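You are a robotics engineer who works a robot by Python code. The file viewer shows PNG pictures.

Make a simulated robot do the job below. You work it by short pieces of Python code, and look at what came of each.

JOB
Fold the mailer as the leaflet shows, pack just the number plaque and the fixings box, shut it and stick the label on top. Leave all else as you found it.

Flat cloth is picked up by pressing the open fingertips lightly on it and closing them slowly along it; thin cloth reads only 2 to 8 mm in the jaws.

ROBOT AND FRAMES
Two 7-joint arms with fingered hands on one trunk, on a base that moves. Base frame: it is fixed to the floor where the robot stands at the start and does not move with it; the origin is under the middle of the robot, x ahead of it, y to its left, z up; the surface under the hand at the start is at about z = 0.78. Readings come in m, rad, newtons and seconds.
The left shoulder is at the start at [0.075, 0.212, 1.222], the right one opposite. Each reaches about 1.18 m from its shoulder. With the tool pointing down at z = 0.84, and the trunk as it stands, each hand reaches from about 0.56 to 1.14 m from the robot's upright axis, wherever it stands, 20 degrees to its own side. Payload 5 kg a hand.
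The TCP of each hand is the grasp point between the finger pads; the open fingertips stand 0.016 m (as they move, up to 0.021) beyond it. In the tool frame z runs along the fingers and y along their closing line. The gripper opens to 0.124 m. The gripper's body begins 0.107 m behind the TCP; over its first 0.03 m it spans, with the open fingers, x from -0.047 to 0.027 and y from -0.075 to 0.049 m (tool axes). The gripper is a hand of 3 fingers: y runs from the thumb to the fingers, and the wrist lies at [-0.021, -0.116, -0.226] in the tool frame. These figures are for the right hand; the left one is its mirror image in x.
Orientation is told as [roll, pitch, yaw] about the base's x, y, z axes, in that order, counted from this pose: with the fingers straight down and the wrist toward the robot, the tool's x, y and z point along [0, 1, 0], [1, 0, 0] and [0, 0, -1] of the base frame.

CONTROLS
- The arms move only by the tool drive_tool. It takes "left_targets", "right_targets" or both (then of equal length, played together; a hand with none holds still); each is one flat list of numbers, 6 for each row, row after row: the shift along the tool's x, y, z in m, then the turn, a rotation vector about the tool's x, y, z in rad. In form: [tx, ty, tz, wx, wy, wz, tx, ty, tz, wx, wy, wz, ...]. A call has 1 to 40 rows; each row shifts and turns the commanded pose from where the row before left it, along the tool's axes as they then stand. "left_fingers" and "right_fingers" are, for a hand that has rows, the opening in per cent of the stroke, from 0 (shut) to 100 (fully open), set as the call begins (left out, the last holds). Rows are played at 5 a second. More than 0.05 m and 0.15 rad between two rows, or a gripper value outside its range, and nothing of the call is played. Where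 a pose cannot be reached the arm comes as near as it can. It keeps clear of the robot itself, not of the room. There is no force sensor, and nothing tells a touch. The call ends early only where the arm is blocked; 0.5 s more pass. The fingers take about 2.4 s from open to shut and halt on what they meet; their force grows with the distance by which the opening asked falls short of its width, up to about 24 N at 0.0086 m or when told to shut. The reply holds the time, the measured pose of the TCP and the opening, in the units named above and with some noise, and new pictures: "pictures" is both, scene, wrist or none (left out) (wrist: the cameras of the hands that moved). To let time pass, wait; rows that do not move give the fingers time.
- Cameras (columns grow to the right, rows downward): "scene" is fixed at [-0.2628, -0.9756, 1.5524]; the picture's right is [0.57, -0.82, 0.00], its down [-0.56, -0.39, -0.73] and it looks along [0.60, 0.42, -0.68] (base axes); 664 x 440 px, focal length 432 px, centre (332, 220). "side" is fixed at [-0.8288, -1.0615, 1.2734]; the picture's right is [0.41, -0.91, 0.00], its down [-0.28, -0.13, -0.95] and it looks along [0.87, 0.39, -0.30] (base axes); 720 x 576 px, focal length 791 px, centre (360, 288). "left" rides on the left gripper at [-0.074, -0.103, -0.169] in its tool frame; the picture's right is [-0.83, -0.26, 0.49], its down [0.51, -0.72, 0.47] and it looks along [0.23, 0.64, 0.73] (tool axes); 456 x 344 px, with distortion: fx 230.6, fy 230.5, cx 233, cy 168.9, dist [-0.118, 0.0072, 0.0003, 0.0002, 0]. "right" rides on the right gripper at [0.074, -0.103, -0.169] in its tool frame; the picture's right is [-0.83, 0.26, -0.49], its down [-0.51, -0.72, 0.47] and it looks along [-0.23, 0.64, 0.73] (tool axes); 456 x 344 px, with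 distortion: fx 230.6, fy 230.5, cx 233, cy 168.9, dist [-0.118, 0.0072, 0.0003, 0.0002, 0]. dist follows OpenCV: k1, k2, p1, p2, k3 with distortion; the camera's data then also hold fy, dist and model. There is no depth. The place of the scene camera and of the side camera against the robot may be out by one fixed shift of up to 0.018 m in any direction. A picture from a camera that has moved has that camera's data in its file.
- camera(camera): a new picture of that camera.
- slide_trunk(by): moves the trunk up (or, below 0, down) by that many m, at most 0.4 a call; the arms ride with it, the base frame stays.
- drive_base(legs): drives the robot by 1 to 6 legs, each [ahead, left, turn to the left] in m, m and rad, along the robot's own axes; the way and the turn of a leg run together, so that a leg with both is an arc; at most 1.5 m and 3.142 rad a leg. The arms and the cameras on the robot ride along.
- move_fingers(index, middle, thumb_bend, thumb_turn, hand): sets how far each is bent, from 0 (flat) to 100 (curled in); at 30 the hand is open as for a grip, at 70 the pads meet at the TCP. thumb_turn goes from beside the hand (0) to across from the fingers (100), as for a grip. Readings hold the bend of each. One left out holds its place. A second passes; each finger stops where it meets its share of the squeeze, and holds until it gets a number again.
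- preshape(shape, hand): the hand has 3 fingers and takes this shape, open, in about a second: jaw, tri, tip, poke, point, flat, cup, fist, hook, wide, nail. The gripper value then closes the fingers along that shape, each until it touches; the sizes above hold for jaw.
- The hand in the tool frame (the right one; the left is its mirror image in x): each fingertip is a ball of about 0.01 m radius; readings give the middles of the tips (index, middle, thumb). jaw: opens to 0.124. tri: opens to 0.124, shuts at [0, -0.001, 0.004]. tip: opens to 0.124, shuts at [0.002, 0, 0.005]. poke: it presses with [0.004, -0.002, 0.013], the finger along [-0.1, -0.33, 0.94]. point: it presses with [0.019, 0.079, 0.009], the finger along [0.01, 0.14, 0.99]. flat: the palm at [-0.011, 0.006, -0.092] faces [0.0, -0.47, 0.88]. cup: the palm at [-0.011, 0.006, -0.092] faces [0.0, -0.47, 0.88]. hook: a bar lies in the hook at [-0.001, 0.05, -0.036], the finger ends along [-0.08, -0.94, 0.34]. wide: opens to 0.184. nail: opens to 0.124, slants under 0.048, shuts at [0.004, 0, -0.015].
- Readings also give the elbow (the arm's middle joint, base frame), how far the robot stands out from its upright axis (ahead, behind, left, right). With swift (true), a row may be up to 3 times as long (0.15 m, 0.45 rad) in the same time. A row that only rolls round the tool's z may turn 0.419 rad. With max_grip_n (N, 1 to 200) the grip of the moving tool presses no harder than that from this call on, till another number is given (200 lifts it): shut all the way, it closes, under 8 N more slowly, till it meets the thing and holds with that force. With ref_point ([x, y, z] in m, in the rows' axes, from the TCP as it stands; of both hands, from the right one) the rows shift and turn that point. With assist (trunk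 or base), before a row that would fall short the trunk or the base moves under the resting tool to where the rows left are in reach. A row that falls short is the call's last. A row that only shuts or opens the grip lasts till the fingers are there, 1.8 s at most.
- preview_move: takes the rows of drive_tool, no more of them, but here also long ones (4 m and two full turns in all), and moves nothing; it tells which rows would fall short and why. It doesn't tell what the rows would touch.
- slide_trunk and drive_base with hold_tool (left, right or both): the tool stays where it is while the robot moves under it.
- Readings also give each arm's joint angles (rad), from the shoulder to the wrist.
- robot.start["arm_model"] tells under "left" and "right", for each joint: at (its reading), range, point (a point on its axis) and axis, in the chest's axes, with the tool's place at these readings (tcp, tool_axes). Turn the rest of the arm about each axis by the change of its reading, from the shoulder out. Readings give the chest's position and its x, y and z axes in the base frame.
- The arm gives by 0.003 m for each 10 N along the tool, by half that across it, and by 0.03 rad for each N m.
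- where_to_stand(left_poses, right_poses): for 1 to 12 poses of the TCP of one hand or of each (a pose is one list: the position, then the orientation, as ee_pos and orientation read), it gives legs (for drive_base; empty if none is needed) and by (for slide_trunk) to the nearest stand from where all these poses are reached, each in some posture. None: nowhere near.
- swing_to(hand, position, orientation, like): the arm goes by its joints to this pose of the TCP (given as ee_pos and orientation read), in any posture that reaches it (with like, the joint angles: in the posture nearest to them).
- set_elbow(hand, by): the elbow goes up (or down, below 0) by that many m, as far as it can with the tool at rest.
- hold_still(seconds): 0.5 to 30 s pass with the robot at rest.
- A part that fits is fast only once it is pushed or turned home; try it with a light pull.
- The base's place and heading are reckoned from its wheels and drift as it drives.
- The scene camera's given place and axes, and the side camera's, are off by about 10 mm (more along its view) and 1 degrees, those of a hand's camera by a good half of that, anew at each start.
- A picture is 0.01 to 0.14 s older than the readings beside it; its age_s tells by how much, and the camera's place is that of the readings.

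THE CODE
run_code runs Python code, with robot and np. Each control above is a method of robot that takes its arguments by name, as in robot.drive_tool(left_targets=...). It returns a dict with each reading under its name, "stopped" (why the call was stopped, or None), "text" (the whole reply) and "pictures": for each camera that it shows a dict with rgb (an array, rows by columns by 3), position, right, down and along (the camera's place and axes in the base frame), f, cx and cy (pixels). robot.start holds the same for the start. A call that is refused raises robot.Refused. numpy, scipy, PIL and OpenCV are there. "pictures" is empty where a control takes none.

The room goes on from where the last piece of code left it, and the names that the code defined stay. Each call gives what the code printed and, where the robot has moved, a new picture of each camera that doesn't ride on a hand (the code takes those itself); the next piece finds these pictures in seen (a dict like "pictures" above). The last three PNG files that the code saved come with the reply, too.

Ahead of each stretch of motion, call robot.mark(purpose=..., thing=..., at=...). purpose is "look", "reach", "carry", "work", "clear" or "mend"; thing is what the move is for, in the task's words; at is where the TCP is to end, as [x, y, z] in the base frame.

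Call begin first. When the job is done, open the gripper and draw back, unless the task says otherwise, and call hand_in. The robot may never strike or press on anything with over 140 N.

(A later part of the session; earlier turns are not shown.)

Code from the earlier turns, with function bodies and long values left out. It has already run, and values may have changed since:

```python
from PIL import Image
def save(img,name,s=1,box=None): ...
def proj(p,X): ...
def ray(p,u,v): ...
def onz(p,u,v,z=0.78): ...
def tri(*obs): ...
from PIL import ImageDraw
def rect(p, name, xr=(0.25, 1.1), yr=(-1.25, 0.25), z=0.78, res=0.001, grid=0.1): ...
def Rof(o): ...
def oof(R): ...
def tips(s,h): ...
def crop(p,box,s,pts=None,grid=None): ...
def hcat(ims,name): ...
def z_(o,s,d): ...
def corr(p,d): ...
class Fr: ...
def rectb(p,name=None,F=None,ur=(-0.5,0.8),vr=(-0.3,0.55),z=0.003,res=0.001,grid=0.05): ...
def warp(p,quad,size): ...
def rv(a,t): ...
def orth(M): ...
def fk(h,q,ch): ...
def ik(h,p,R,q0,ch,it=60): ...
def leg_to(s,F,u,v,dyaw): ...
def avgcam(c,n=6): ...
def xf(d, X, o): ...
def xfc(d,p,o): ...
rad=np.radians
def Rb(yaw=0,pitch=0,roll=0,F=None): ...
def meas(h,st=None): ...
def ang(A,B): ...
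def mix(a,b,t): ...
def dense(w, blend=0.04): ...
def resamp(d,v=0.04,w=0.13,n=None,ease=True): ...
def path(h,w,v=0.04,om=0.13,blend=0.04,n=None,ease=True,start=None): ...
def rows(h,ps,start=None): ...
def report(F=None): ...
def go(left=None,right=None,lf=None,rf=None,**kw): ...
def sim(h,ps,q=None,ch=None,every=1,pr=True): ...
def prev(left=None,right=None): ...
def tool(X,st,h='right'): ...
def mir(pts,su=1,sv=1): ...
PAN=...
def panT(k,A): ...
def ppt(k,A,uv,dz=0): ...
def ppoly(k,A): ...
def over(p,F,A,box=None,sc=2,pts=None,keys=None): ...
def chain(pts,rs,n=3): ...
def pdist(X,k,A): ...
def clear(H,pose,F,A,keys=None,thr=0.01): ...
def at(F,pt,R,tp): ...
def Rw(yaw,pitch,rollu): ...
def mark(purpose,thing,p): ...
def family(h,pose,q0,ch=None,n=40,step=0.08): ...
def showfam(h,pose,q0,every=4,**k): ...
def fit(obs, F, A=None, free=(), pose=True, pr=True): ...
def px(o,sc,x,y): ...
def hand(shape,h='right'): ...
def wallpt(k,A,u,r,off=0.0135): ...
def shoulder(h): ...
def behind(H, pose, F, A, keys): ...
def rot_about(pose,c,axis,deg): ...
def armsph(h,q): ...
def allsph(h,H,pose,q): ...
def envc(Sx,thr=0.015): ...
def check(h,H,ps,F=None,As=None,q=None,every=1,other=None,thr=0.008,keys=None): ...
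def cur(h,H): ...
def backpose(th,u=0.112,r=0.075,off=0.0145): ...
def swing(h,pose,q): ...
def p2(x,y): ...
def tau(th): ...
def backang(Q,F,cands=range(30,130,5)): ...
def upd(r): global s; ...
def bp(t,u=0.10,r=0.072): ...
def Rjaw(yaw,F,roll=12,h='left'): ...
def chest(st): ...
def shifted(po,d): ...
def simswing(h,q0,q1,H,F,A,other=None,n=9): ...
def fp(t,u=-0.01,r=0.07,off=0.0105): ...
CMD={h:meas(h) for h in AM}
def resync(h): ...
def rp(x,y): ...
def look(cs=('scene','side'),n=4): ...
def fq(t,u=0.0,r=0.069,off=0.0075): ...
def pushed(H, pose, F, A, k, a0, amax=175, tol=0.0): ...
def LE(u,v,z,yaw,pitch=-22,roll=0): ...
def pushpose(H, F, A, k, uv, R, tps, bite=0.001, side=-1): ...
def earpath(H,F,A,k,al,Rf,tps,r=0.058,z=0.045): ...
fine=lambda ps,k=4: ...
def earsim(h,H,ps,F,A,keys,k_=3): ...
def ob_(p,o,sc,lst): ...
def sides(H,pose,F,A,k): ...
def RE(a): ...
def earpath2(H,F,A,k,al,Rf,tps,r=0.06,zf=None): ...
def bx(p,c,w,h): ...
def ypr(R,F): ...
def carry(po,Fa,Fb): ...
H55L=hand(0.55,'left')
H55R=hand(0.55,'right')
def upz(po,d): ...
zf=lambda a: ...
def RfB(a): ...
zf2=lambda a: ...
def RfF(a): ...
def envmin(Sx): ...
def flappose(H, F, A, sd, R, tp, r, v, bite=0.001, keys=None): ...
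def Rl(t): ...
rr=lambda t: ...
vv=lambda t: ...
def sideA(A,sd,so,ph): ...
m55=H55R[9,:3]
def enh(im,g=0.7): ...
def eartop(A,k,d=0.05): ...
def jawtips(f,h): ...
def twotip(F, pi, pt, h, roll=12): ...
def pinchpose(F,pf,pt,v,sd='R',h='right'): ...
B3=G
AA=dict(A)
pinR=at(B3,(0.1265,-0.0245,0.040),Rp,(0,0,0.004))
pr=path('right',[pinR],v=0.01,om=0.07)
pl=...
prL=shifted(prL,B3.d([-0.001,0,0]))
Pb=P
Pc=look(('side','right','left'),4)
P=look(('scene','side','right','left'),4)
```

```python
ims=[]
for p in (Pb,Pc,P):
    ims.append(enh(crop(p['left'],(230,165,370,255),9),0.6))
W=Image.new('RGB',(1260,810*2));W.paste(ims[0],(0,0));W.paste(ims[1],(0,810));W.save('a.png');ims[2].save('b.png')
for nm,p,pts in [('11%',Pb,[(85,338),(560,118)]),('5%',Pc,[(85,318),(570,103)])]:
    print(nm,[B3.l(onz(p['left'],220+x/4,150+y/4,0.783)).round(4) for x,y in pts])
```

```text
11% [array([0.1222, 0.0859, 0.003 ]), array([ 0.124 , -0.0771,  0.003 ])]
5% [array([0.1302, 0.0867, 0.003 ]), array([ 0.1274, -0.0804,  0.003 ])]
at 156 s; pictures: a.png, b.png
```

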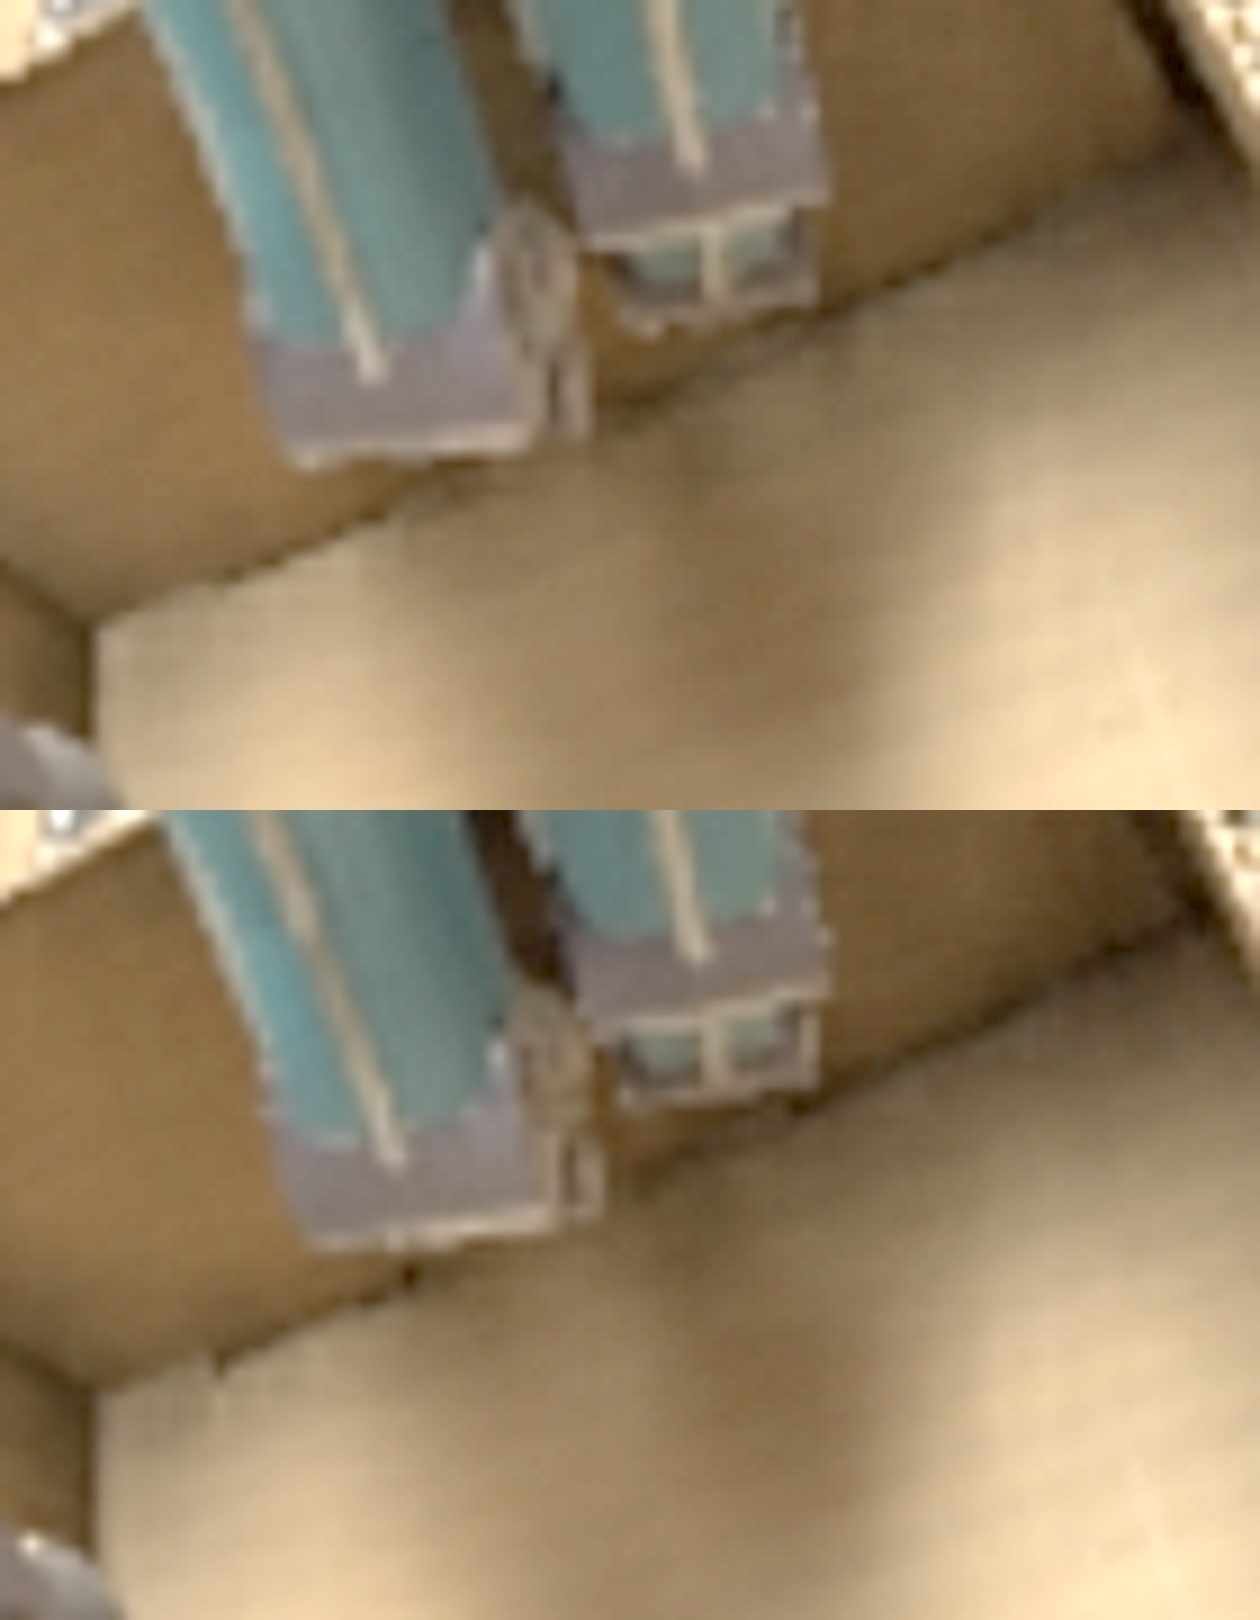

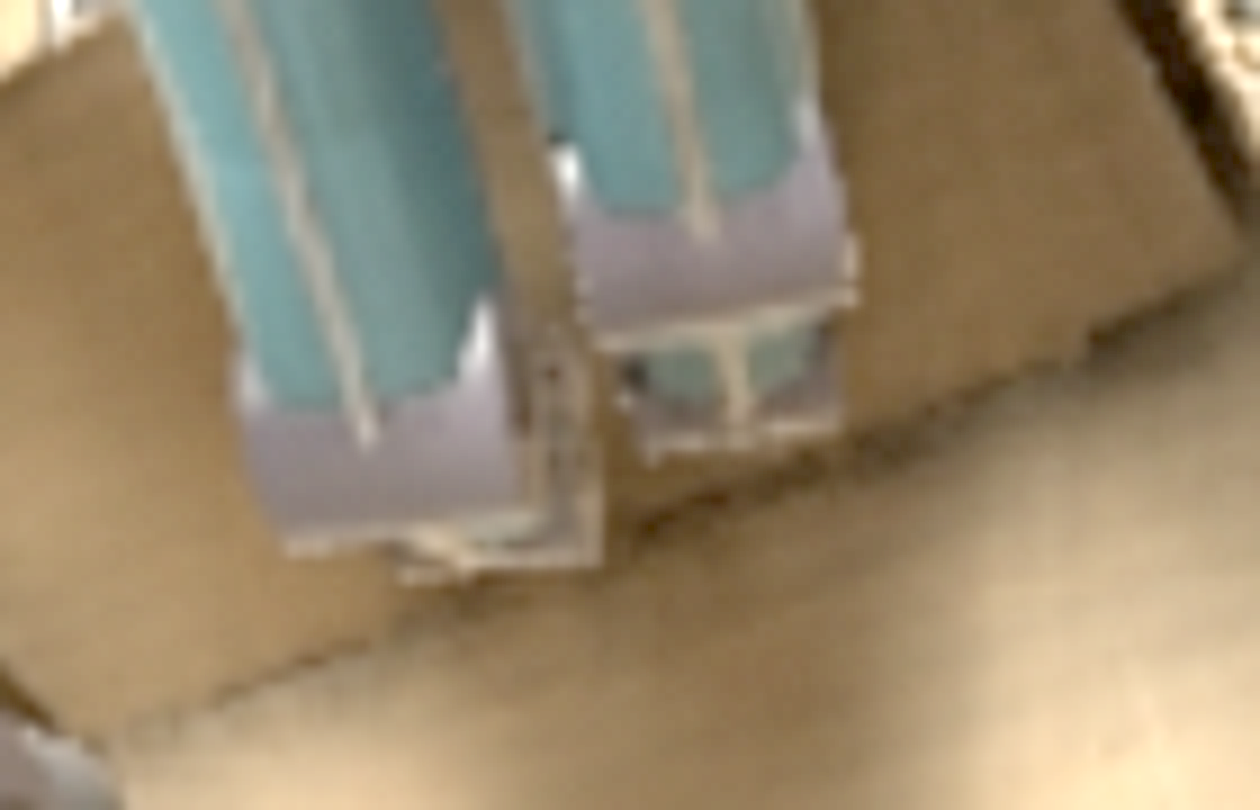

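```python
pin2=shifted(pinR,B3.d([-0.001,0,-0.017]))
mark('mend','tabs of the right inner wall',pin2[0])
print(go(right=[mix(pinR,pin2,t) for t in (0.1,0.3,0.55,0.8,1,1,1,1)],rf=0));report(B3)
Pd=look(('scene','side','right','left'),5)
enh(crop(Pd['left'],(230,165,370,255),9),0.6).save('a.png')
hcat([enh(crop(Pd['side'],(290,300,410,405),6)),enh(crop(Pd['right'],(180,100,280,200),7))],'b.png')
```

```text
True
left tcp [0.0781 0.0348 0.0967] err [-1.2 -1.3  5.9] rot [ 0.007 -0.015  0.   ] w 0.0657 elbow [-0.12 -0.54  0.17] q [1.178, 0.141, -0.716, 1.389, 1.058, -1.073, -0.745]
   tips [[0.1204, 0.0334, 0.1024], [0.117, 0.0584, 0.1065], [0.036, 0.0288, 0.0813]] [50.0, 48.0, 49.0, 100.0]
right tcp [ 0.1239 -0.024   0.026 ] err [-1.4  1.8 -0.8] rot [-0.003 -0.002  0.005] w 0.0224 elbow [ 0.71 -0.48  0.42] q [1.742, 0.944, -1.758, 1.634, 1.845, -0.599, -1.199]
   tips [[0.102, -0.0287, 0.0202], [0.1036, -0.0074, 0.0271], [0.1279, -0.0261, 0.0255]] [64.0, 64.0, 77.0, 100.0]
at 159 s; pictures: scene, side, a.png, b.png
```

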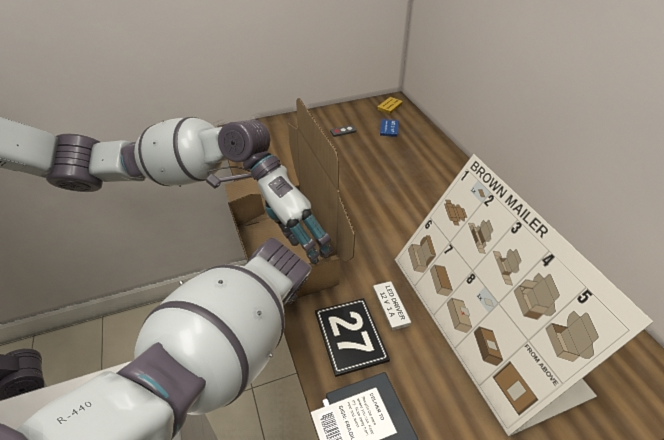

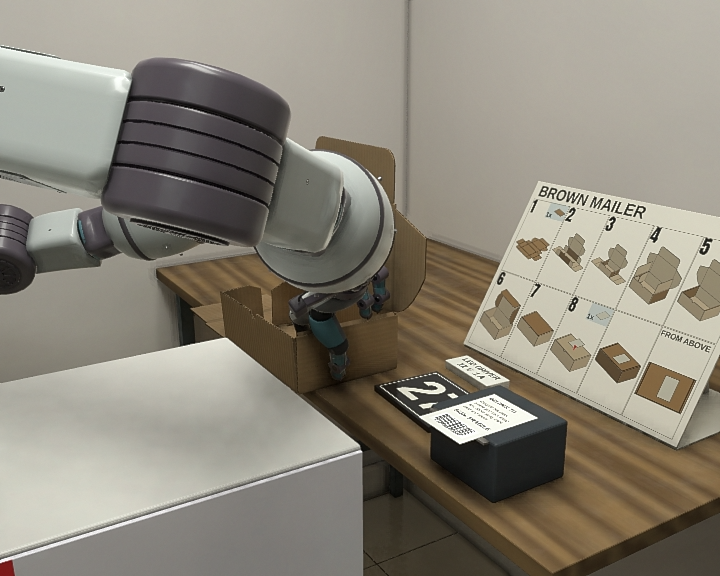

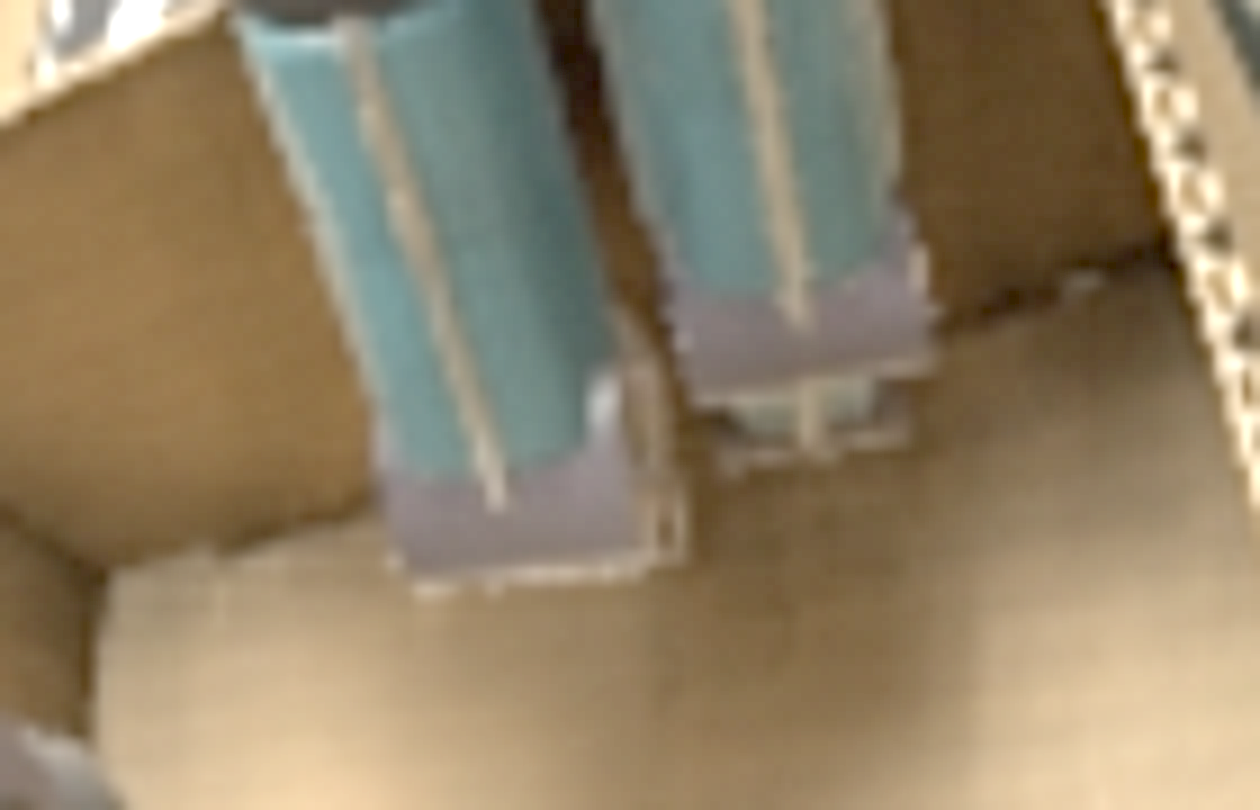

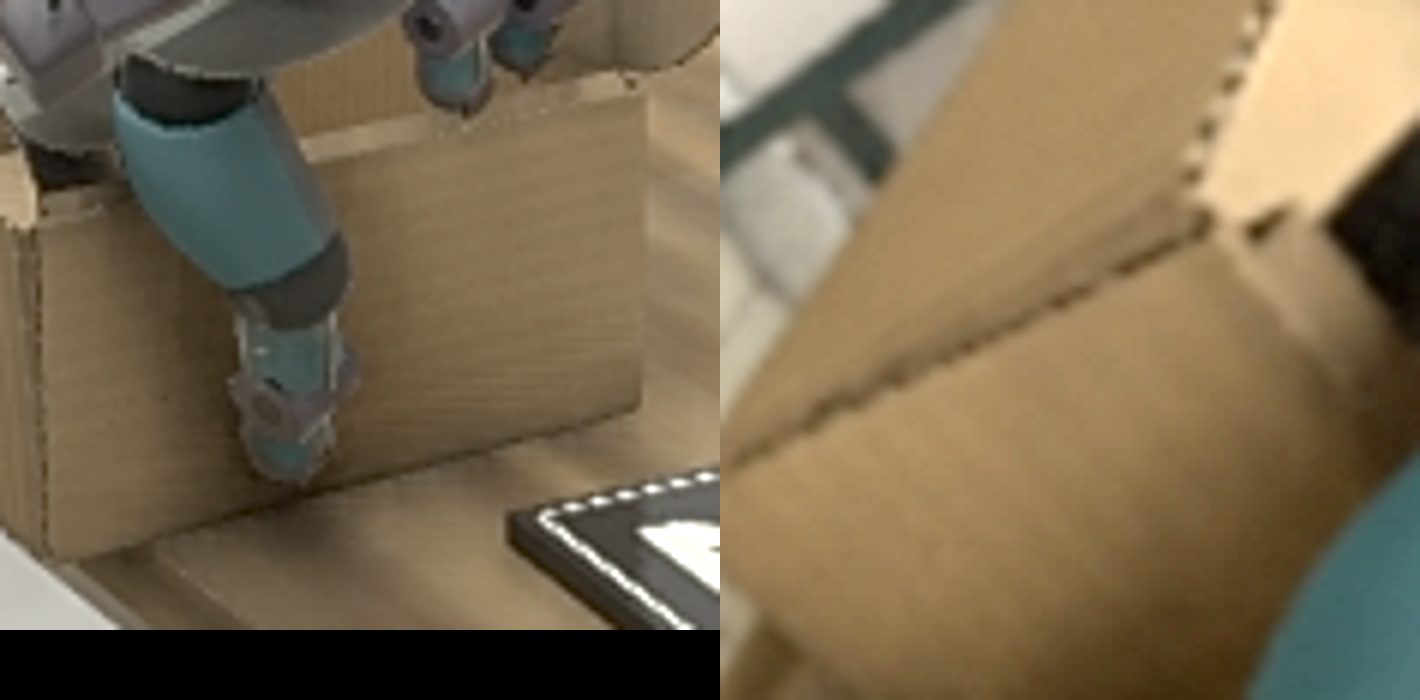

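```python
print(go(right=[upz(pin2,0.002),upz(pin2,0.005),upz(pin2,0.008),upz(pin2,0.01),upz(pin2,0.01)],rf=40));report(B3)
P=look(('scene','side','right','left'),5)
hcat([enh(crop(p['left'],(230,165,370,255),6),0.6) for p in (Pd,P)],'a.png')
hcat([enh(crop(P['side'],(290,300,410,405),6)),enh(crop(P['right'],(180,100,280,200),7))],'b.png')
```

```text
True
left tcp [0.0781 0.0348 0.0955] err [-1.2 -1.3  4.7] rot [ 0.005 -0.014 -0.002] w 0.0683 elbow [-0.12 -0.54  0.17] q [1.176, 0.14, -0.717, 1.384, 1.058, -1.072, -0.75]
   tips [[0.1244, 0.0351, 0.1025], [0.117, 0.0584, 0.1053], [0.0359, 0.0288, 0.0802]] [47.0, 48.0, 49.0, 100.0]
right tcp [ 0.124  -0.0249  0.037 ] err [-1.3  0.8  0.2] rot [-0.001 -0.002  0.005] w 0.054 elbow [ 0.72 -0.48  0.42] q [1.761, 0.951, -1.766, 1.646, 1.852, -0.604, -1.19]
   tips [[0.0839, -0.0282, 0.028], [0.0861, -0.0054, 0.0359], [0.1593, -0.0261, 0.0338]] [50.0, 51.0, 54.0, 100.0]
at 160 s; pictures: scene, side, a.png, b.png
```

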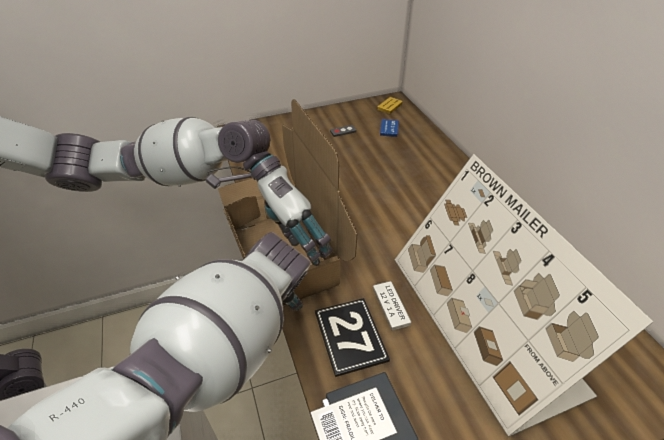

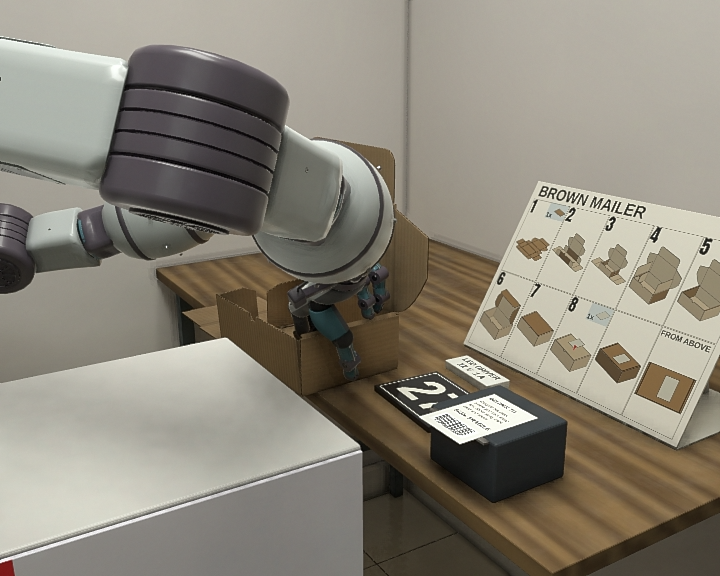

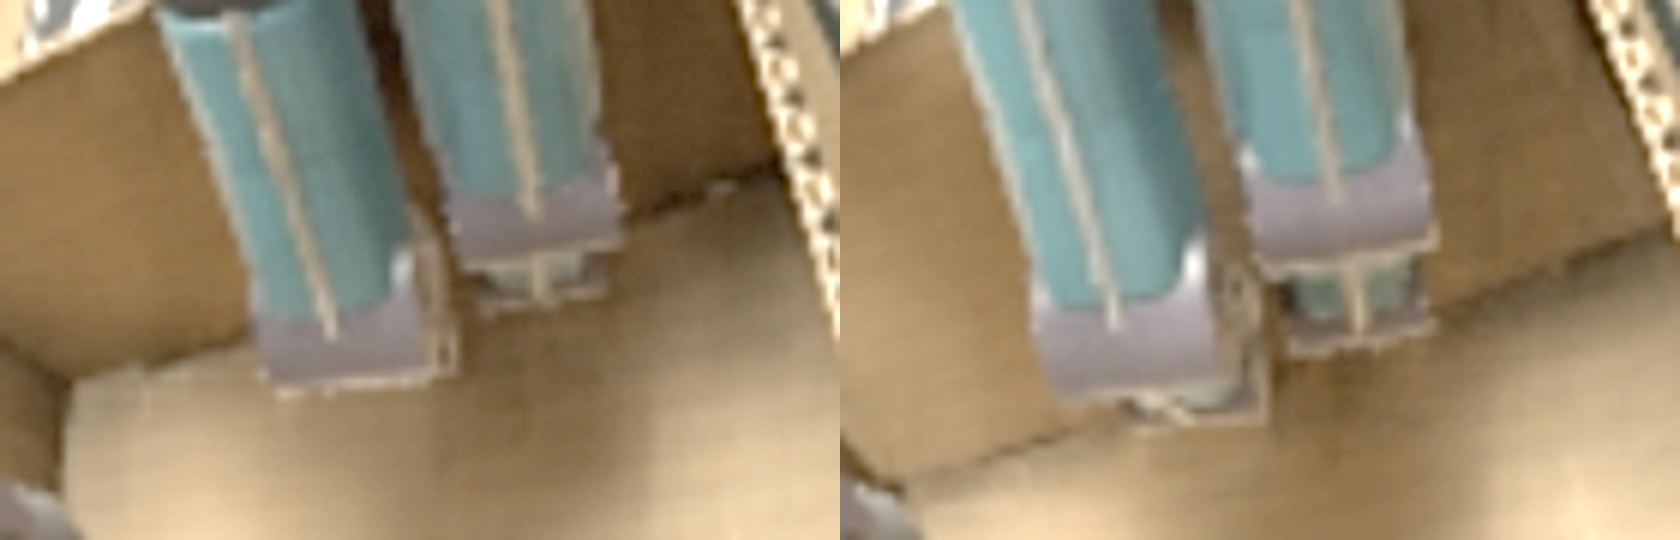

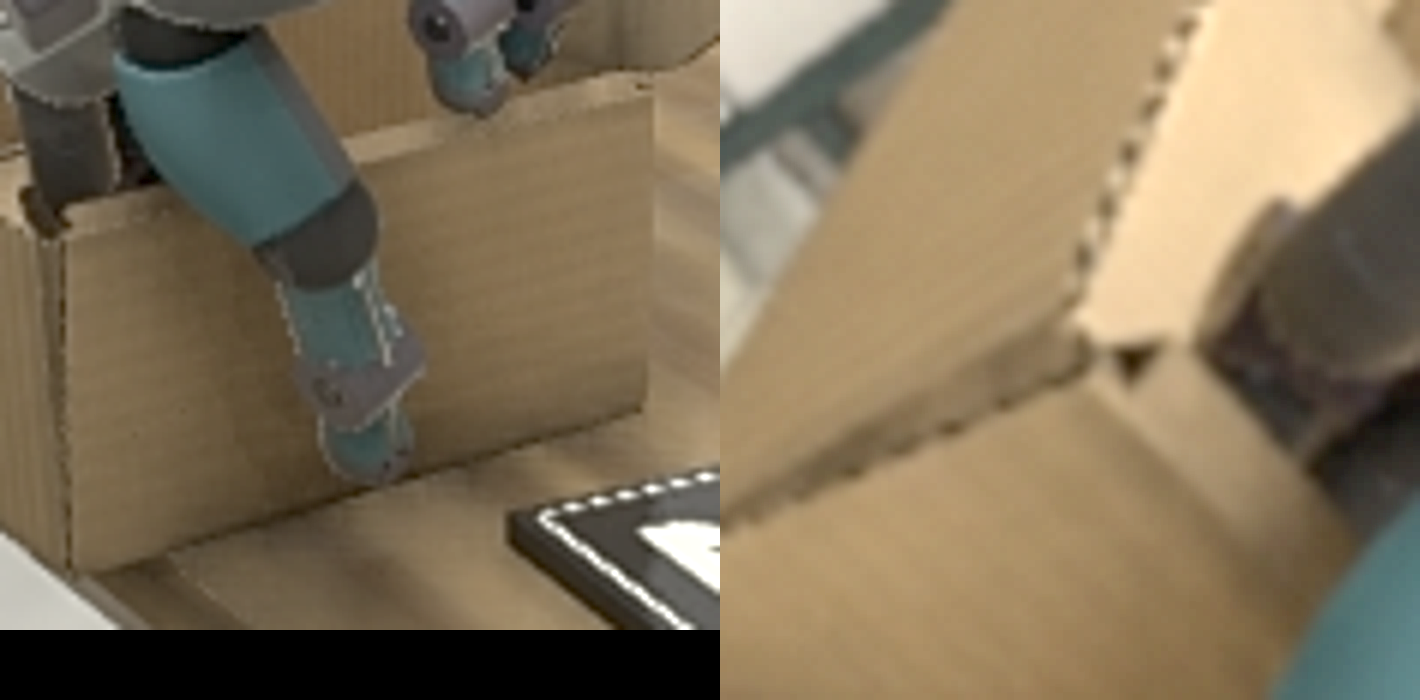

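```python
ims=[]
for p,bxx in ((Pb,(212,150,252,190)),(Pc,(212,146,252,186)),(Pd,(240,116,280,156)),(P,(222,135,262,175))):
    im=enh(crop(p['right'],bxx,12));d=ImageDraw.Draw(im)
    cc=onz(p['right'],(bxx[0]+bxx[2])/2-2,(bxx[1]+bxx[3])/2-2,0.78+0.091)
    for tl,col in ((0,(0,255,255)),(20,(0,255,0)),(40,(255,0,0))):
        X=np.array([cc,cc+B3.d([-np.cos(rad(tl)),0,np.sin(rad(tl))])*0.011]);uv=(proj(p['right'],X)-bxx[:2])*12;uv=uv-uv[0]+[40,460];d.line([tuple(x) for x in uv],fill=col)
    ims.append(im)
hcat(ims,'a.png')
ims=[enh(crop(p['left'],(310,115,360,165),9)) for p in (Pb,Pc,Pd,P)];hcat(ims,'b.png')
ims=[enh(crop(p['side'],(290,325,325,350),13)) for p in (Pb,Pc,Pd,P)];hcat(ims,'c.png')
```

```text
at 160 s; pictures: a.png, b.png, c.png
```

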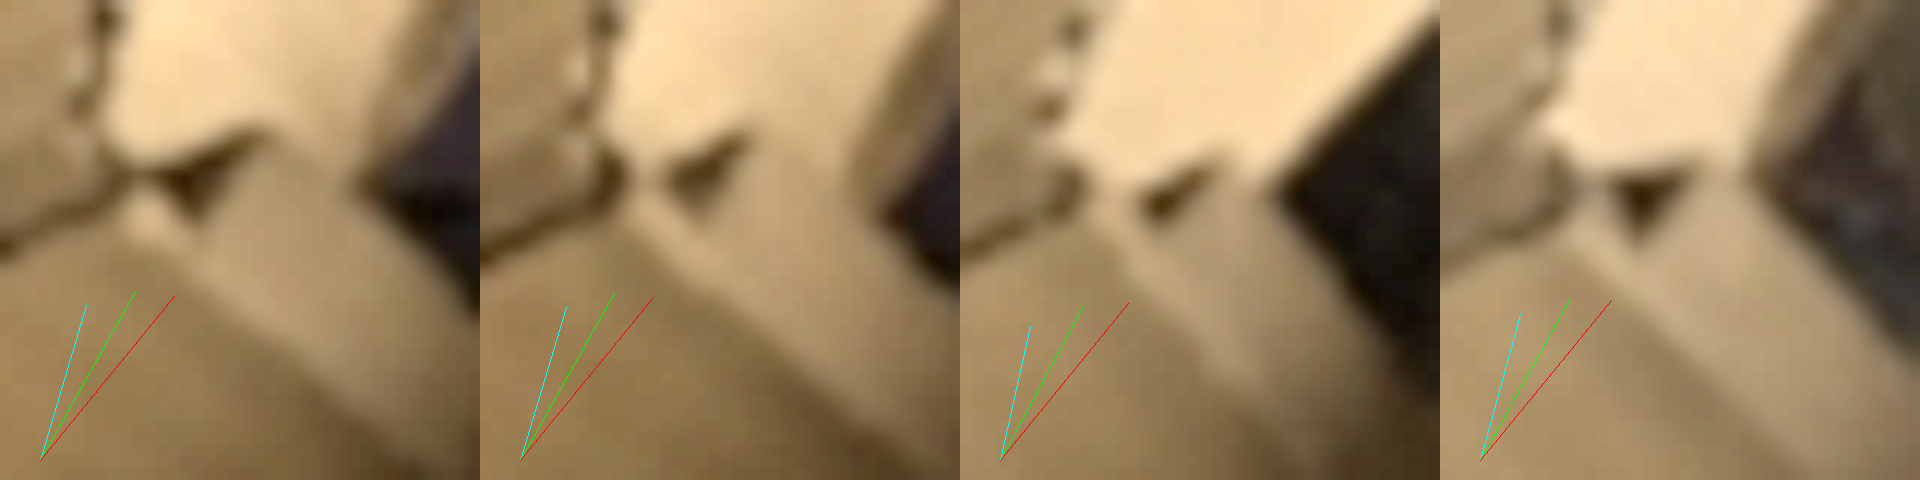

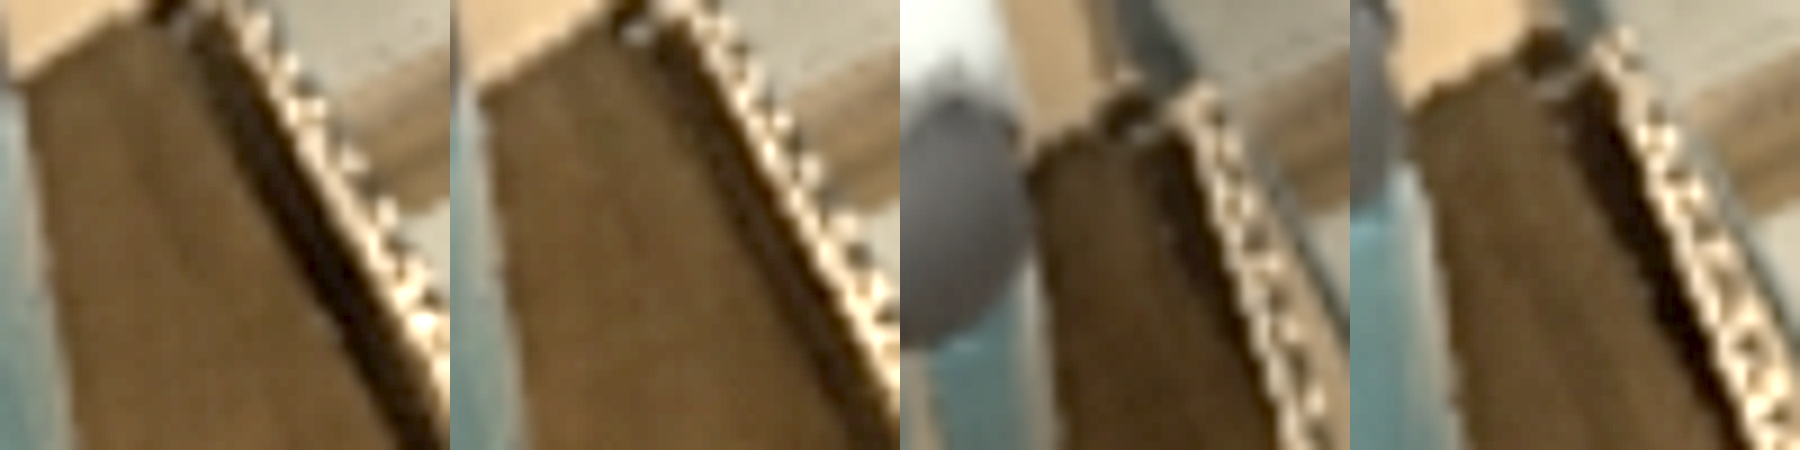

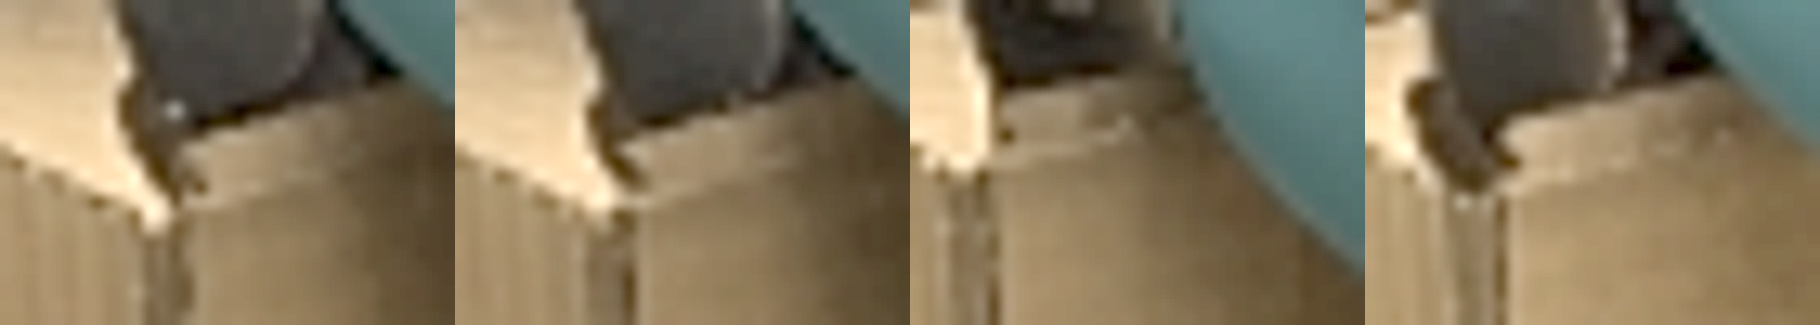

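```python
hcat([enh(crop(P['right'],(120,0,340,260),4)),enh(crop(P['left'],(180,100,456,344),3.6))],'a.png')
enh(crop(P['side'],(170,270,430,410),6)).save('b.png')
enh(crop(P['scene'],(205,90,370,300),5)).save('c.png')
```

```text
at 160 s; pictures: a.png, b.png, c.png
```

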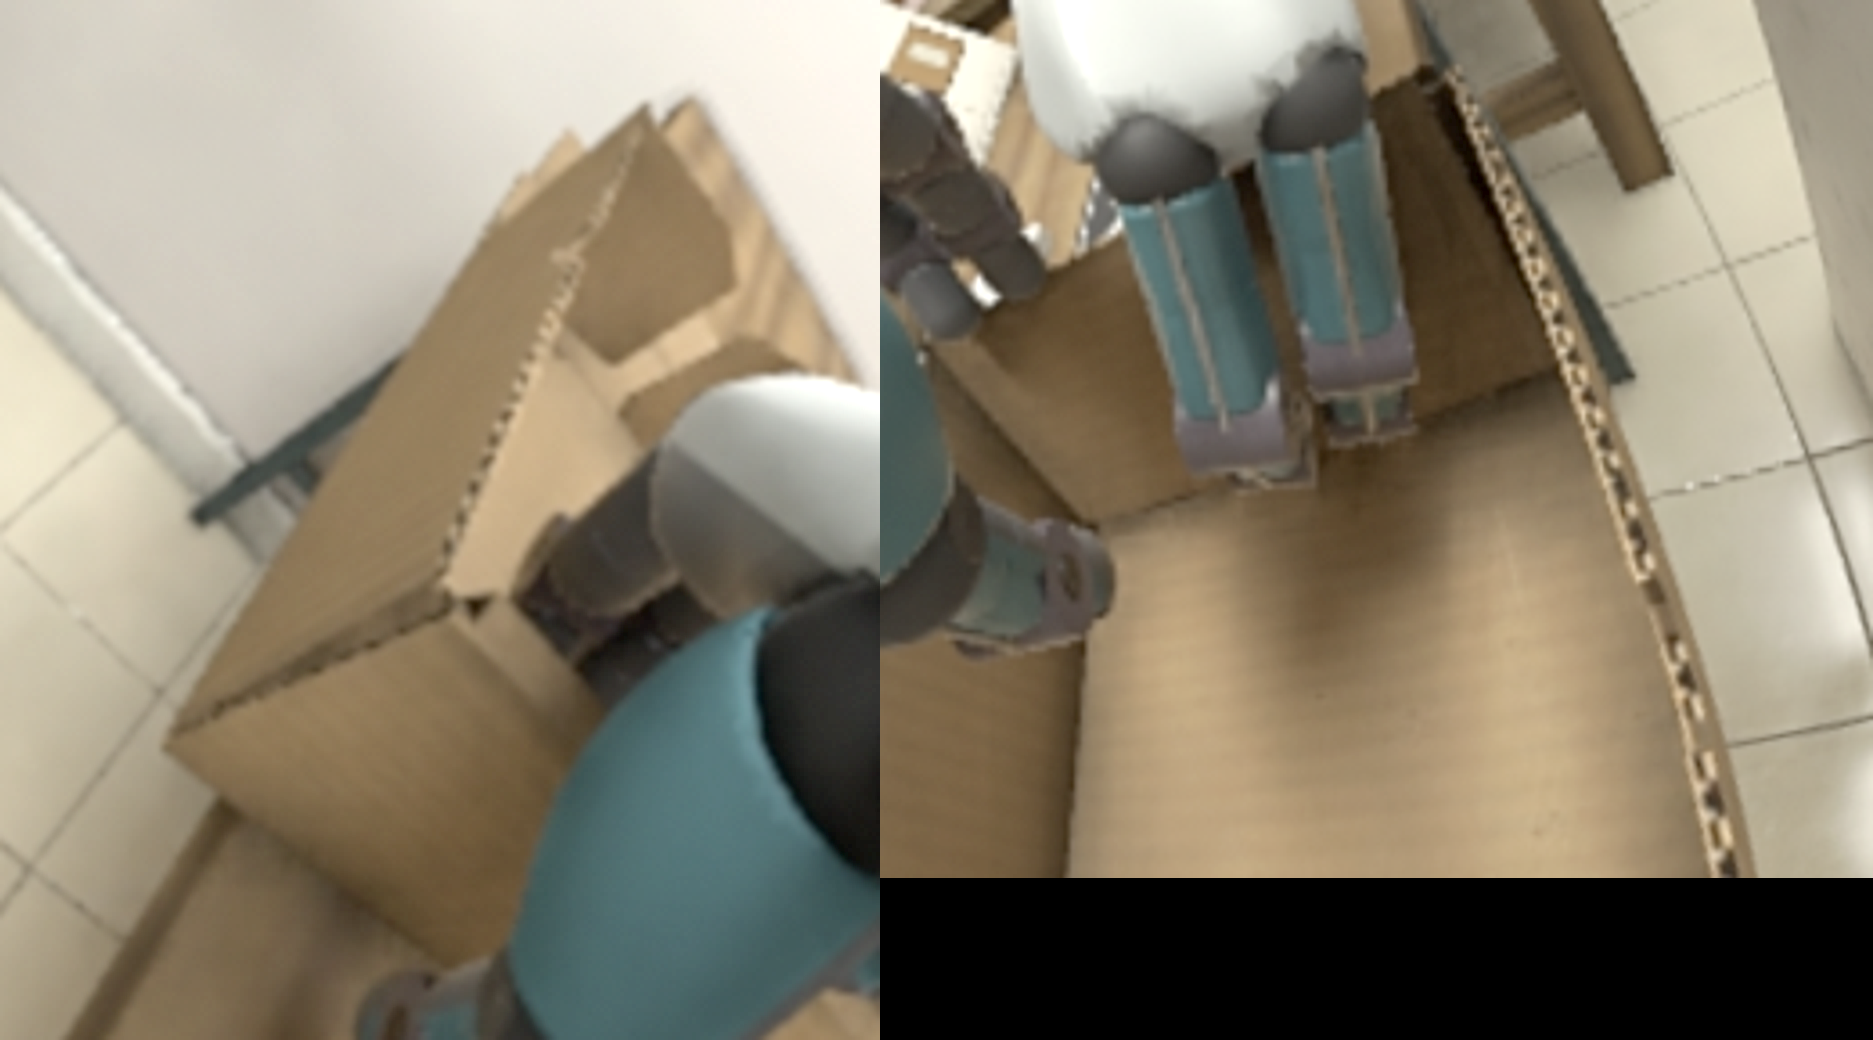

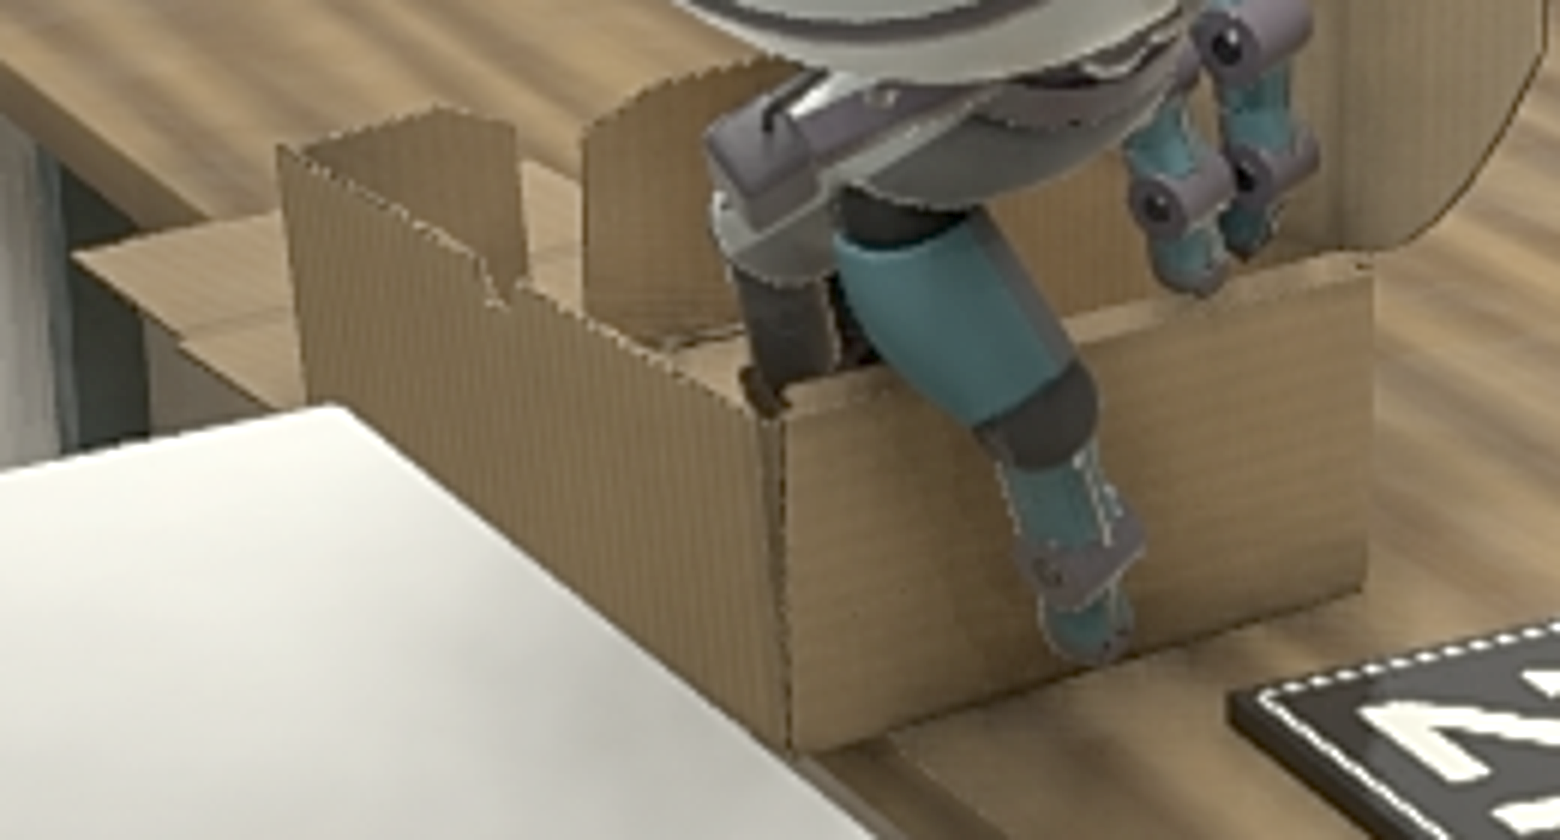

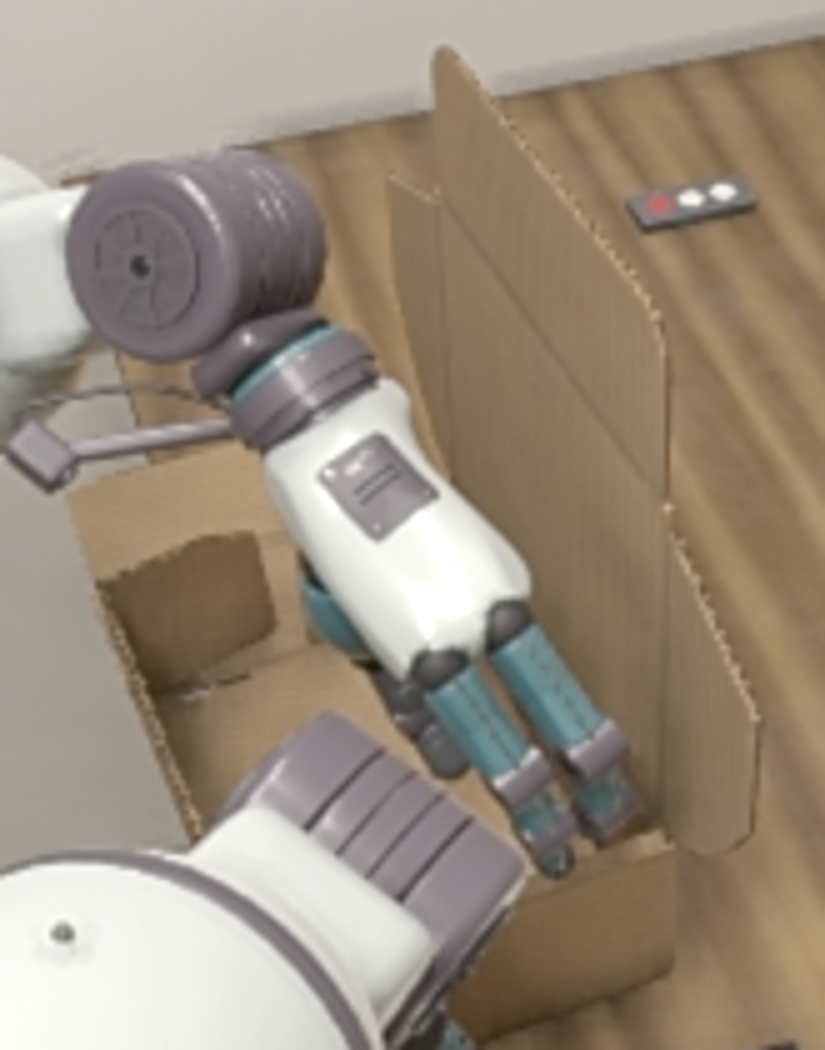

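```python
obs=ob_(P['side'],(170,270),6,[('base',(0.133,0.088),1362,590),('base',(0.133,-0.088),790,760),('soR',(0.22,-0.088),786,418),('soR',(0.22,0.088),1372,275),('front',(-0.13,-0.174),282,148),('front',(0.13,-0.174),757,415),('siL',(-0.313,-0.08),73,256),('soL',(-0.22,-0.088),178,345),('efL',(-0.211,-0.157),515,126),('ebL',(-0.211,0.157),583,130)])
obs+=ob_(P['scene'],(205,90),5,[('front',(-0.13,-0.174),100,586),('base',(0.133,0.088),673,970),('lid',(0.122,0.343),667,508),('lid',(-0.122,0.343),438,197),('efL',(-0.211,-0.091),277,628),('base',(-0.131,-0.088),160,700),('back',(0.13,0.175),670,835)])
obs+=ob_(P['right'],(120,0),4,[('base',(0.133,-0.088),165,745),('soR',(0.22,-0.088),455,610),('front',(0.13,-0.174),445,580),('front',(-0.13,-0.174),648,105),('base',(-0.131,-0.089),487,235),('efL',(-0.211,-0.091),612,366),('siL',(-0.313,-0.08),570,128)])
G,A=fit(obs,B3,AA,('back','front','soR','efL','ebL','lid'))
print(B3.l(G.w([0.13,0.035,0])),B3.l(G.w([0.13,-0.025,0])));report(G)
```

```text
res [[1.0, -1.7], [1.0, -1.5], [0.9, -0.4], [0.9, -1.3], [0.4, -0.3], [1.8, 0.7], [0.9, -0.3], [0.2, -0.5], [-0.3, 0.3], [-0.2, 0.3], [0.1, -1.0], [0.5, -0.7], [0.5, 1.7], [-0.3, -0.6], [-0.1, 0.8], [-4.6, 1.0], [0.6, -0.3], [-0.1, -2.4], [-0.2, -0.3], [-0.5, -1.2], [-0.2, 0.2], [-3.3, 1.3], [-2.0, -0.2], [-0.5, 0.0]] 
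frame [ 0.1718 -0.136   0.    ] yaw 4.34 {'back': 90.1, 'front': 88.0, 'ebR': 90.0, 'efL': 78.5, 'ebL': 84.0, 'soL': 0.0, 'lid': -0.7, 'efR': 90.0, 'soR': 87.5, 'stR': 90.0, 'siR': 90.0}
[0.12535804 0.03665545 0.        ] [ 0.12071754 -0.02316483  0.        ]
left tcp [0.083  0.0295 0.0955] err [-1.1 -1.4  4.7] rot [ 0.006 -0.014 -0.002] w 0.0683 elbow [-0.12 -0.54  0.17] q [1.176, 0.14, -0.717, 1.384, 1.058, -1.072, -0.75]
   tips [[0.1292, 0.0334, 0.1025], [0.12, 0.056, 0.1053], [0.0414, 0.0203, 0.0802]] [47.0, 48.0, 49.0, 100.0]
right tcp [ 0.1334 -0.0265  0.037 ] err [-1.4  0.7  0.2] rot [-0.001 -0.003  0.005] w 0.054 elbow [ 0.72 -0.48  0.42] q [1.761, 0.951, -1.766, 1.646, 1.852, -0.604, -1.19]
   tips [[0.0937, -0.0328, 0.028], [0.0941, -0.0099, 0.0359], [0.1687, -0.025, 0.0338]] [50.0, 51.0, 54.0, 100.0]
at 160 s; pictures: none, as the robot has not moved
```

```python
B3=G;AA=dict(A)
PAN['stR']=('soR',(0.22,0),(0,-1),[(0.22,-0.086),(0.2285,-0.083),(0.2285,0.083),(0.22,0.086)]);PAN['siR']=('stR',(0.2285,0),(0,-1),[(0.2285,-0.083),(0.3135,-0.08),(0.3135,0.08),(0.2285,0.083)])
PAN['stL']=('soL',(-0.22,0),(0,1),[(-0.22,-0.086),(-0.2285,-0.083),(-0.2285,0.083),(-0.22,0.086)]);PAN['siL']=('stL',(-0.2285,0),(0,1),[(-0.2285,-0.083),(-0.3135,-0.08),(-0.3135,0.08),(-0.2285,0.083)])
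Rq=Rb(90,0,-16,B3)
w=[at(B3,(0.083,-0.022,0.118),Rq,m55),at(B3,(0.08,-0.112,0.118),Rq,m55),at(B3,(0.08,-0.112,0.078),Rq,m55)]
pr=path('right',w,v=0.03,blend=0.02)+[at(B3,(0.08,v_,0.077),Rq,m55) for v_ in(-0.106,-0.101,-0.098,-0.0965)]
OL=cur('left',H55L)
q=check('right',H55R,pr,B3,dict(AA,stR=70,siR=85),other=OL)
```

```text
0  m0.80 q [ 1.8  1.  -1.8  1.7  1.8 -0.6 -1.2] el [ 0.72 -0.49  0.43] {'siR': (-1, 19, 'out'), 'other': (25, 30, 11)}
1  m0.81 q [ 1.8  1.  -1.8  1.7  1.9 -0.7 -1.1] el [ 0.72 -0.49  0.44] {'other': (19, 30, 10)}
2  m0.77 q [ 1.9  1.  -1.8  1.7  1.9 -0.7 -1.1] el [ 0.73 -0.49  0.46] {'other': (22, 2, 38)}
3  m0.69 q [ 1.9  1.  -1.8  1.8  1.8 -0.7 -1. ] el [ 0.74 -0.51  0.46] {}
4  m0.61 q [ 1.9  1.1 -1.8  1.9  1.8 -0.7 -1. ] el [ 0.75 -0.52  0.47] {}
5  m0.54 q [ 1.9  1.1 -1.8  2.   1.7 -0.6 -0.9] el [ 0.76 -0.53  0.47] {}
6  m0.55 q [ 1.9  1.1 -1.8  2.   1.7 -0.6 -0.9] el [ 0.76 -0.53  0.46] {}
7  m0.56 q [ 1.8  1.1 -1.8  2.   1.7 -0.6 -0.9] el [ 0.76 -0.53  0.45] {}
8  m0.58 q [ 1.8  1.1 -1.8  1.9  1.7 -0.6 -0.9] el [ 0.76 -0.53  0.45] {'front': (3, 9, 'out')}
9  m0.59 q [ 1.8  1.1 -1.8  1.9  1.7 -0.6 -0.9] el [ 0.76 -0.53  0.45] {'front': (-2, 9, 'out')}
10  m0.60 q [ 1.8  1.1 -1.8  1.9  1.7 -0.6 -0.9] el [ 0.76 -0.52  0.45] {'front': (-5, 9, 'out')}
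11  m0.60 q [ 1.8  1.1 -1.8  1.9  1.7 -0.6 -1. ] el [ 0.75 -0.52  0.45] {'front': (-7, 9, 'out')}
at 160 s; pictures: none, as the robot has not moved
```

```python
Pe=P
pr=path('right',w,v=0.03,blend=0.02)+[at(B3,(0.08,v_,0.077),Rq,m55) for v_ in(-0.106,-0.102,-0.0995,-0.0985)]
mark('mend','front wall of the mailer',pr[-1][0])
print(go(right=pr,rf=55));report(B3)
P=look(('scene','side','right','left'),5)
hcat([enh(crop(p['left'],(180,100,400,300),4),0.6) for p in (Pe,P)],'a.png')
hcat([enh(crop(p['side'],(280,300,410,405),7)) for p in (Pe,P)],'b.png')
crop(P['right'],(0,0,456,344),2.5).save('c.png')
```

```text
True
left tcp [0.0845 0.0295 0.0974] err [ 0.4 -1.3  6.6] rot [ 0.007 -0.017 -0.002] w 0.0675 elbow [-0.12 -0.54  0.17] q [1.176, 0.14, -0.716, 1.386, 1.058, -1.07, -0.75]
   tips [[0.1292, 0.0334, 0.1036], [0.1215, 0.056, 0.1073], [0.043, 0.0203, 0.0819]] [48.0, 48.0, 49.0, 100.0]
right tcp [ 0.1227 -0.1153  0.0786] err [-1.4 -0.1  1.2] rot [-0.002 -0.     0.005] w 0.068 elbow [ 0.76 -0.52  0.45] q [1.826, 1.08, -1.808, 1.916, 1.698, -0.597, -0.949]
   tips [[0.0792, -0.123, 0.0713], [0.0783, -0.0997, 0.0787], [0.1679, -0.1144, 0.0744]] [48.0, 48.0, 48.0, 100.0]
at 163 s; pictures: scene, side, a.png, b.png, c.png
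```

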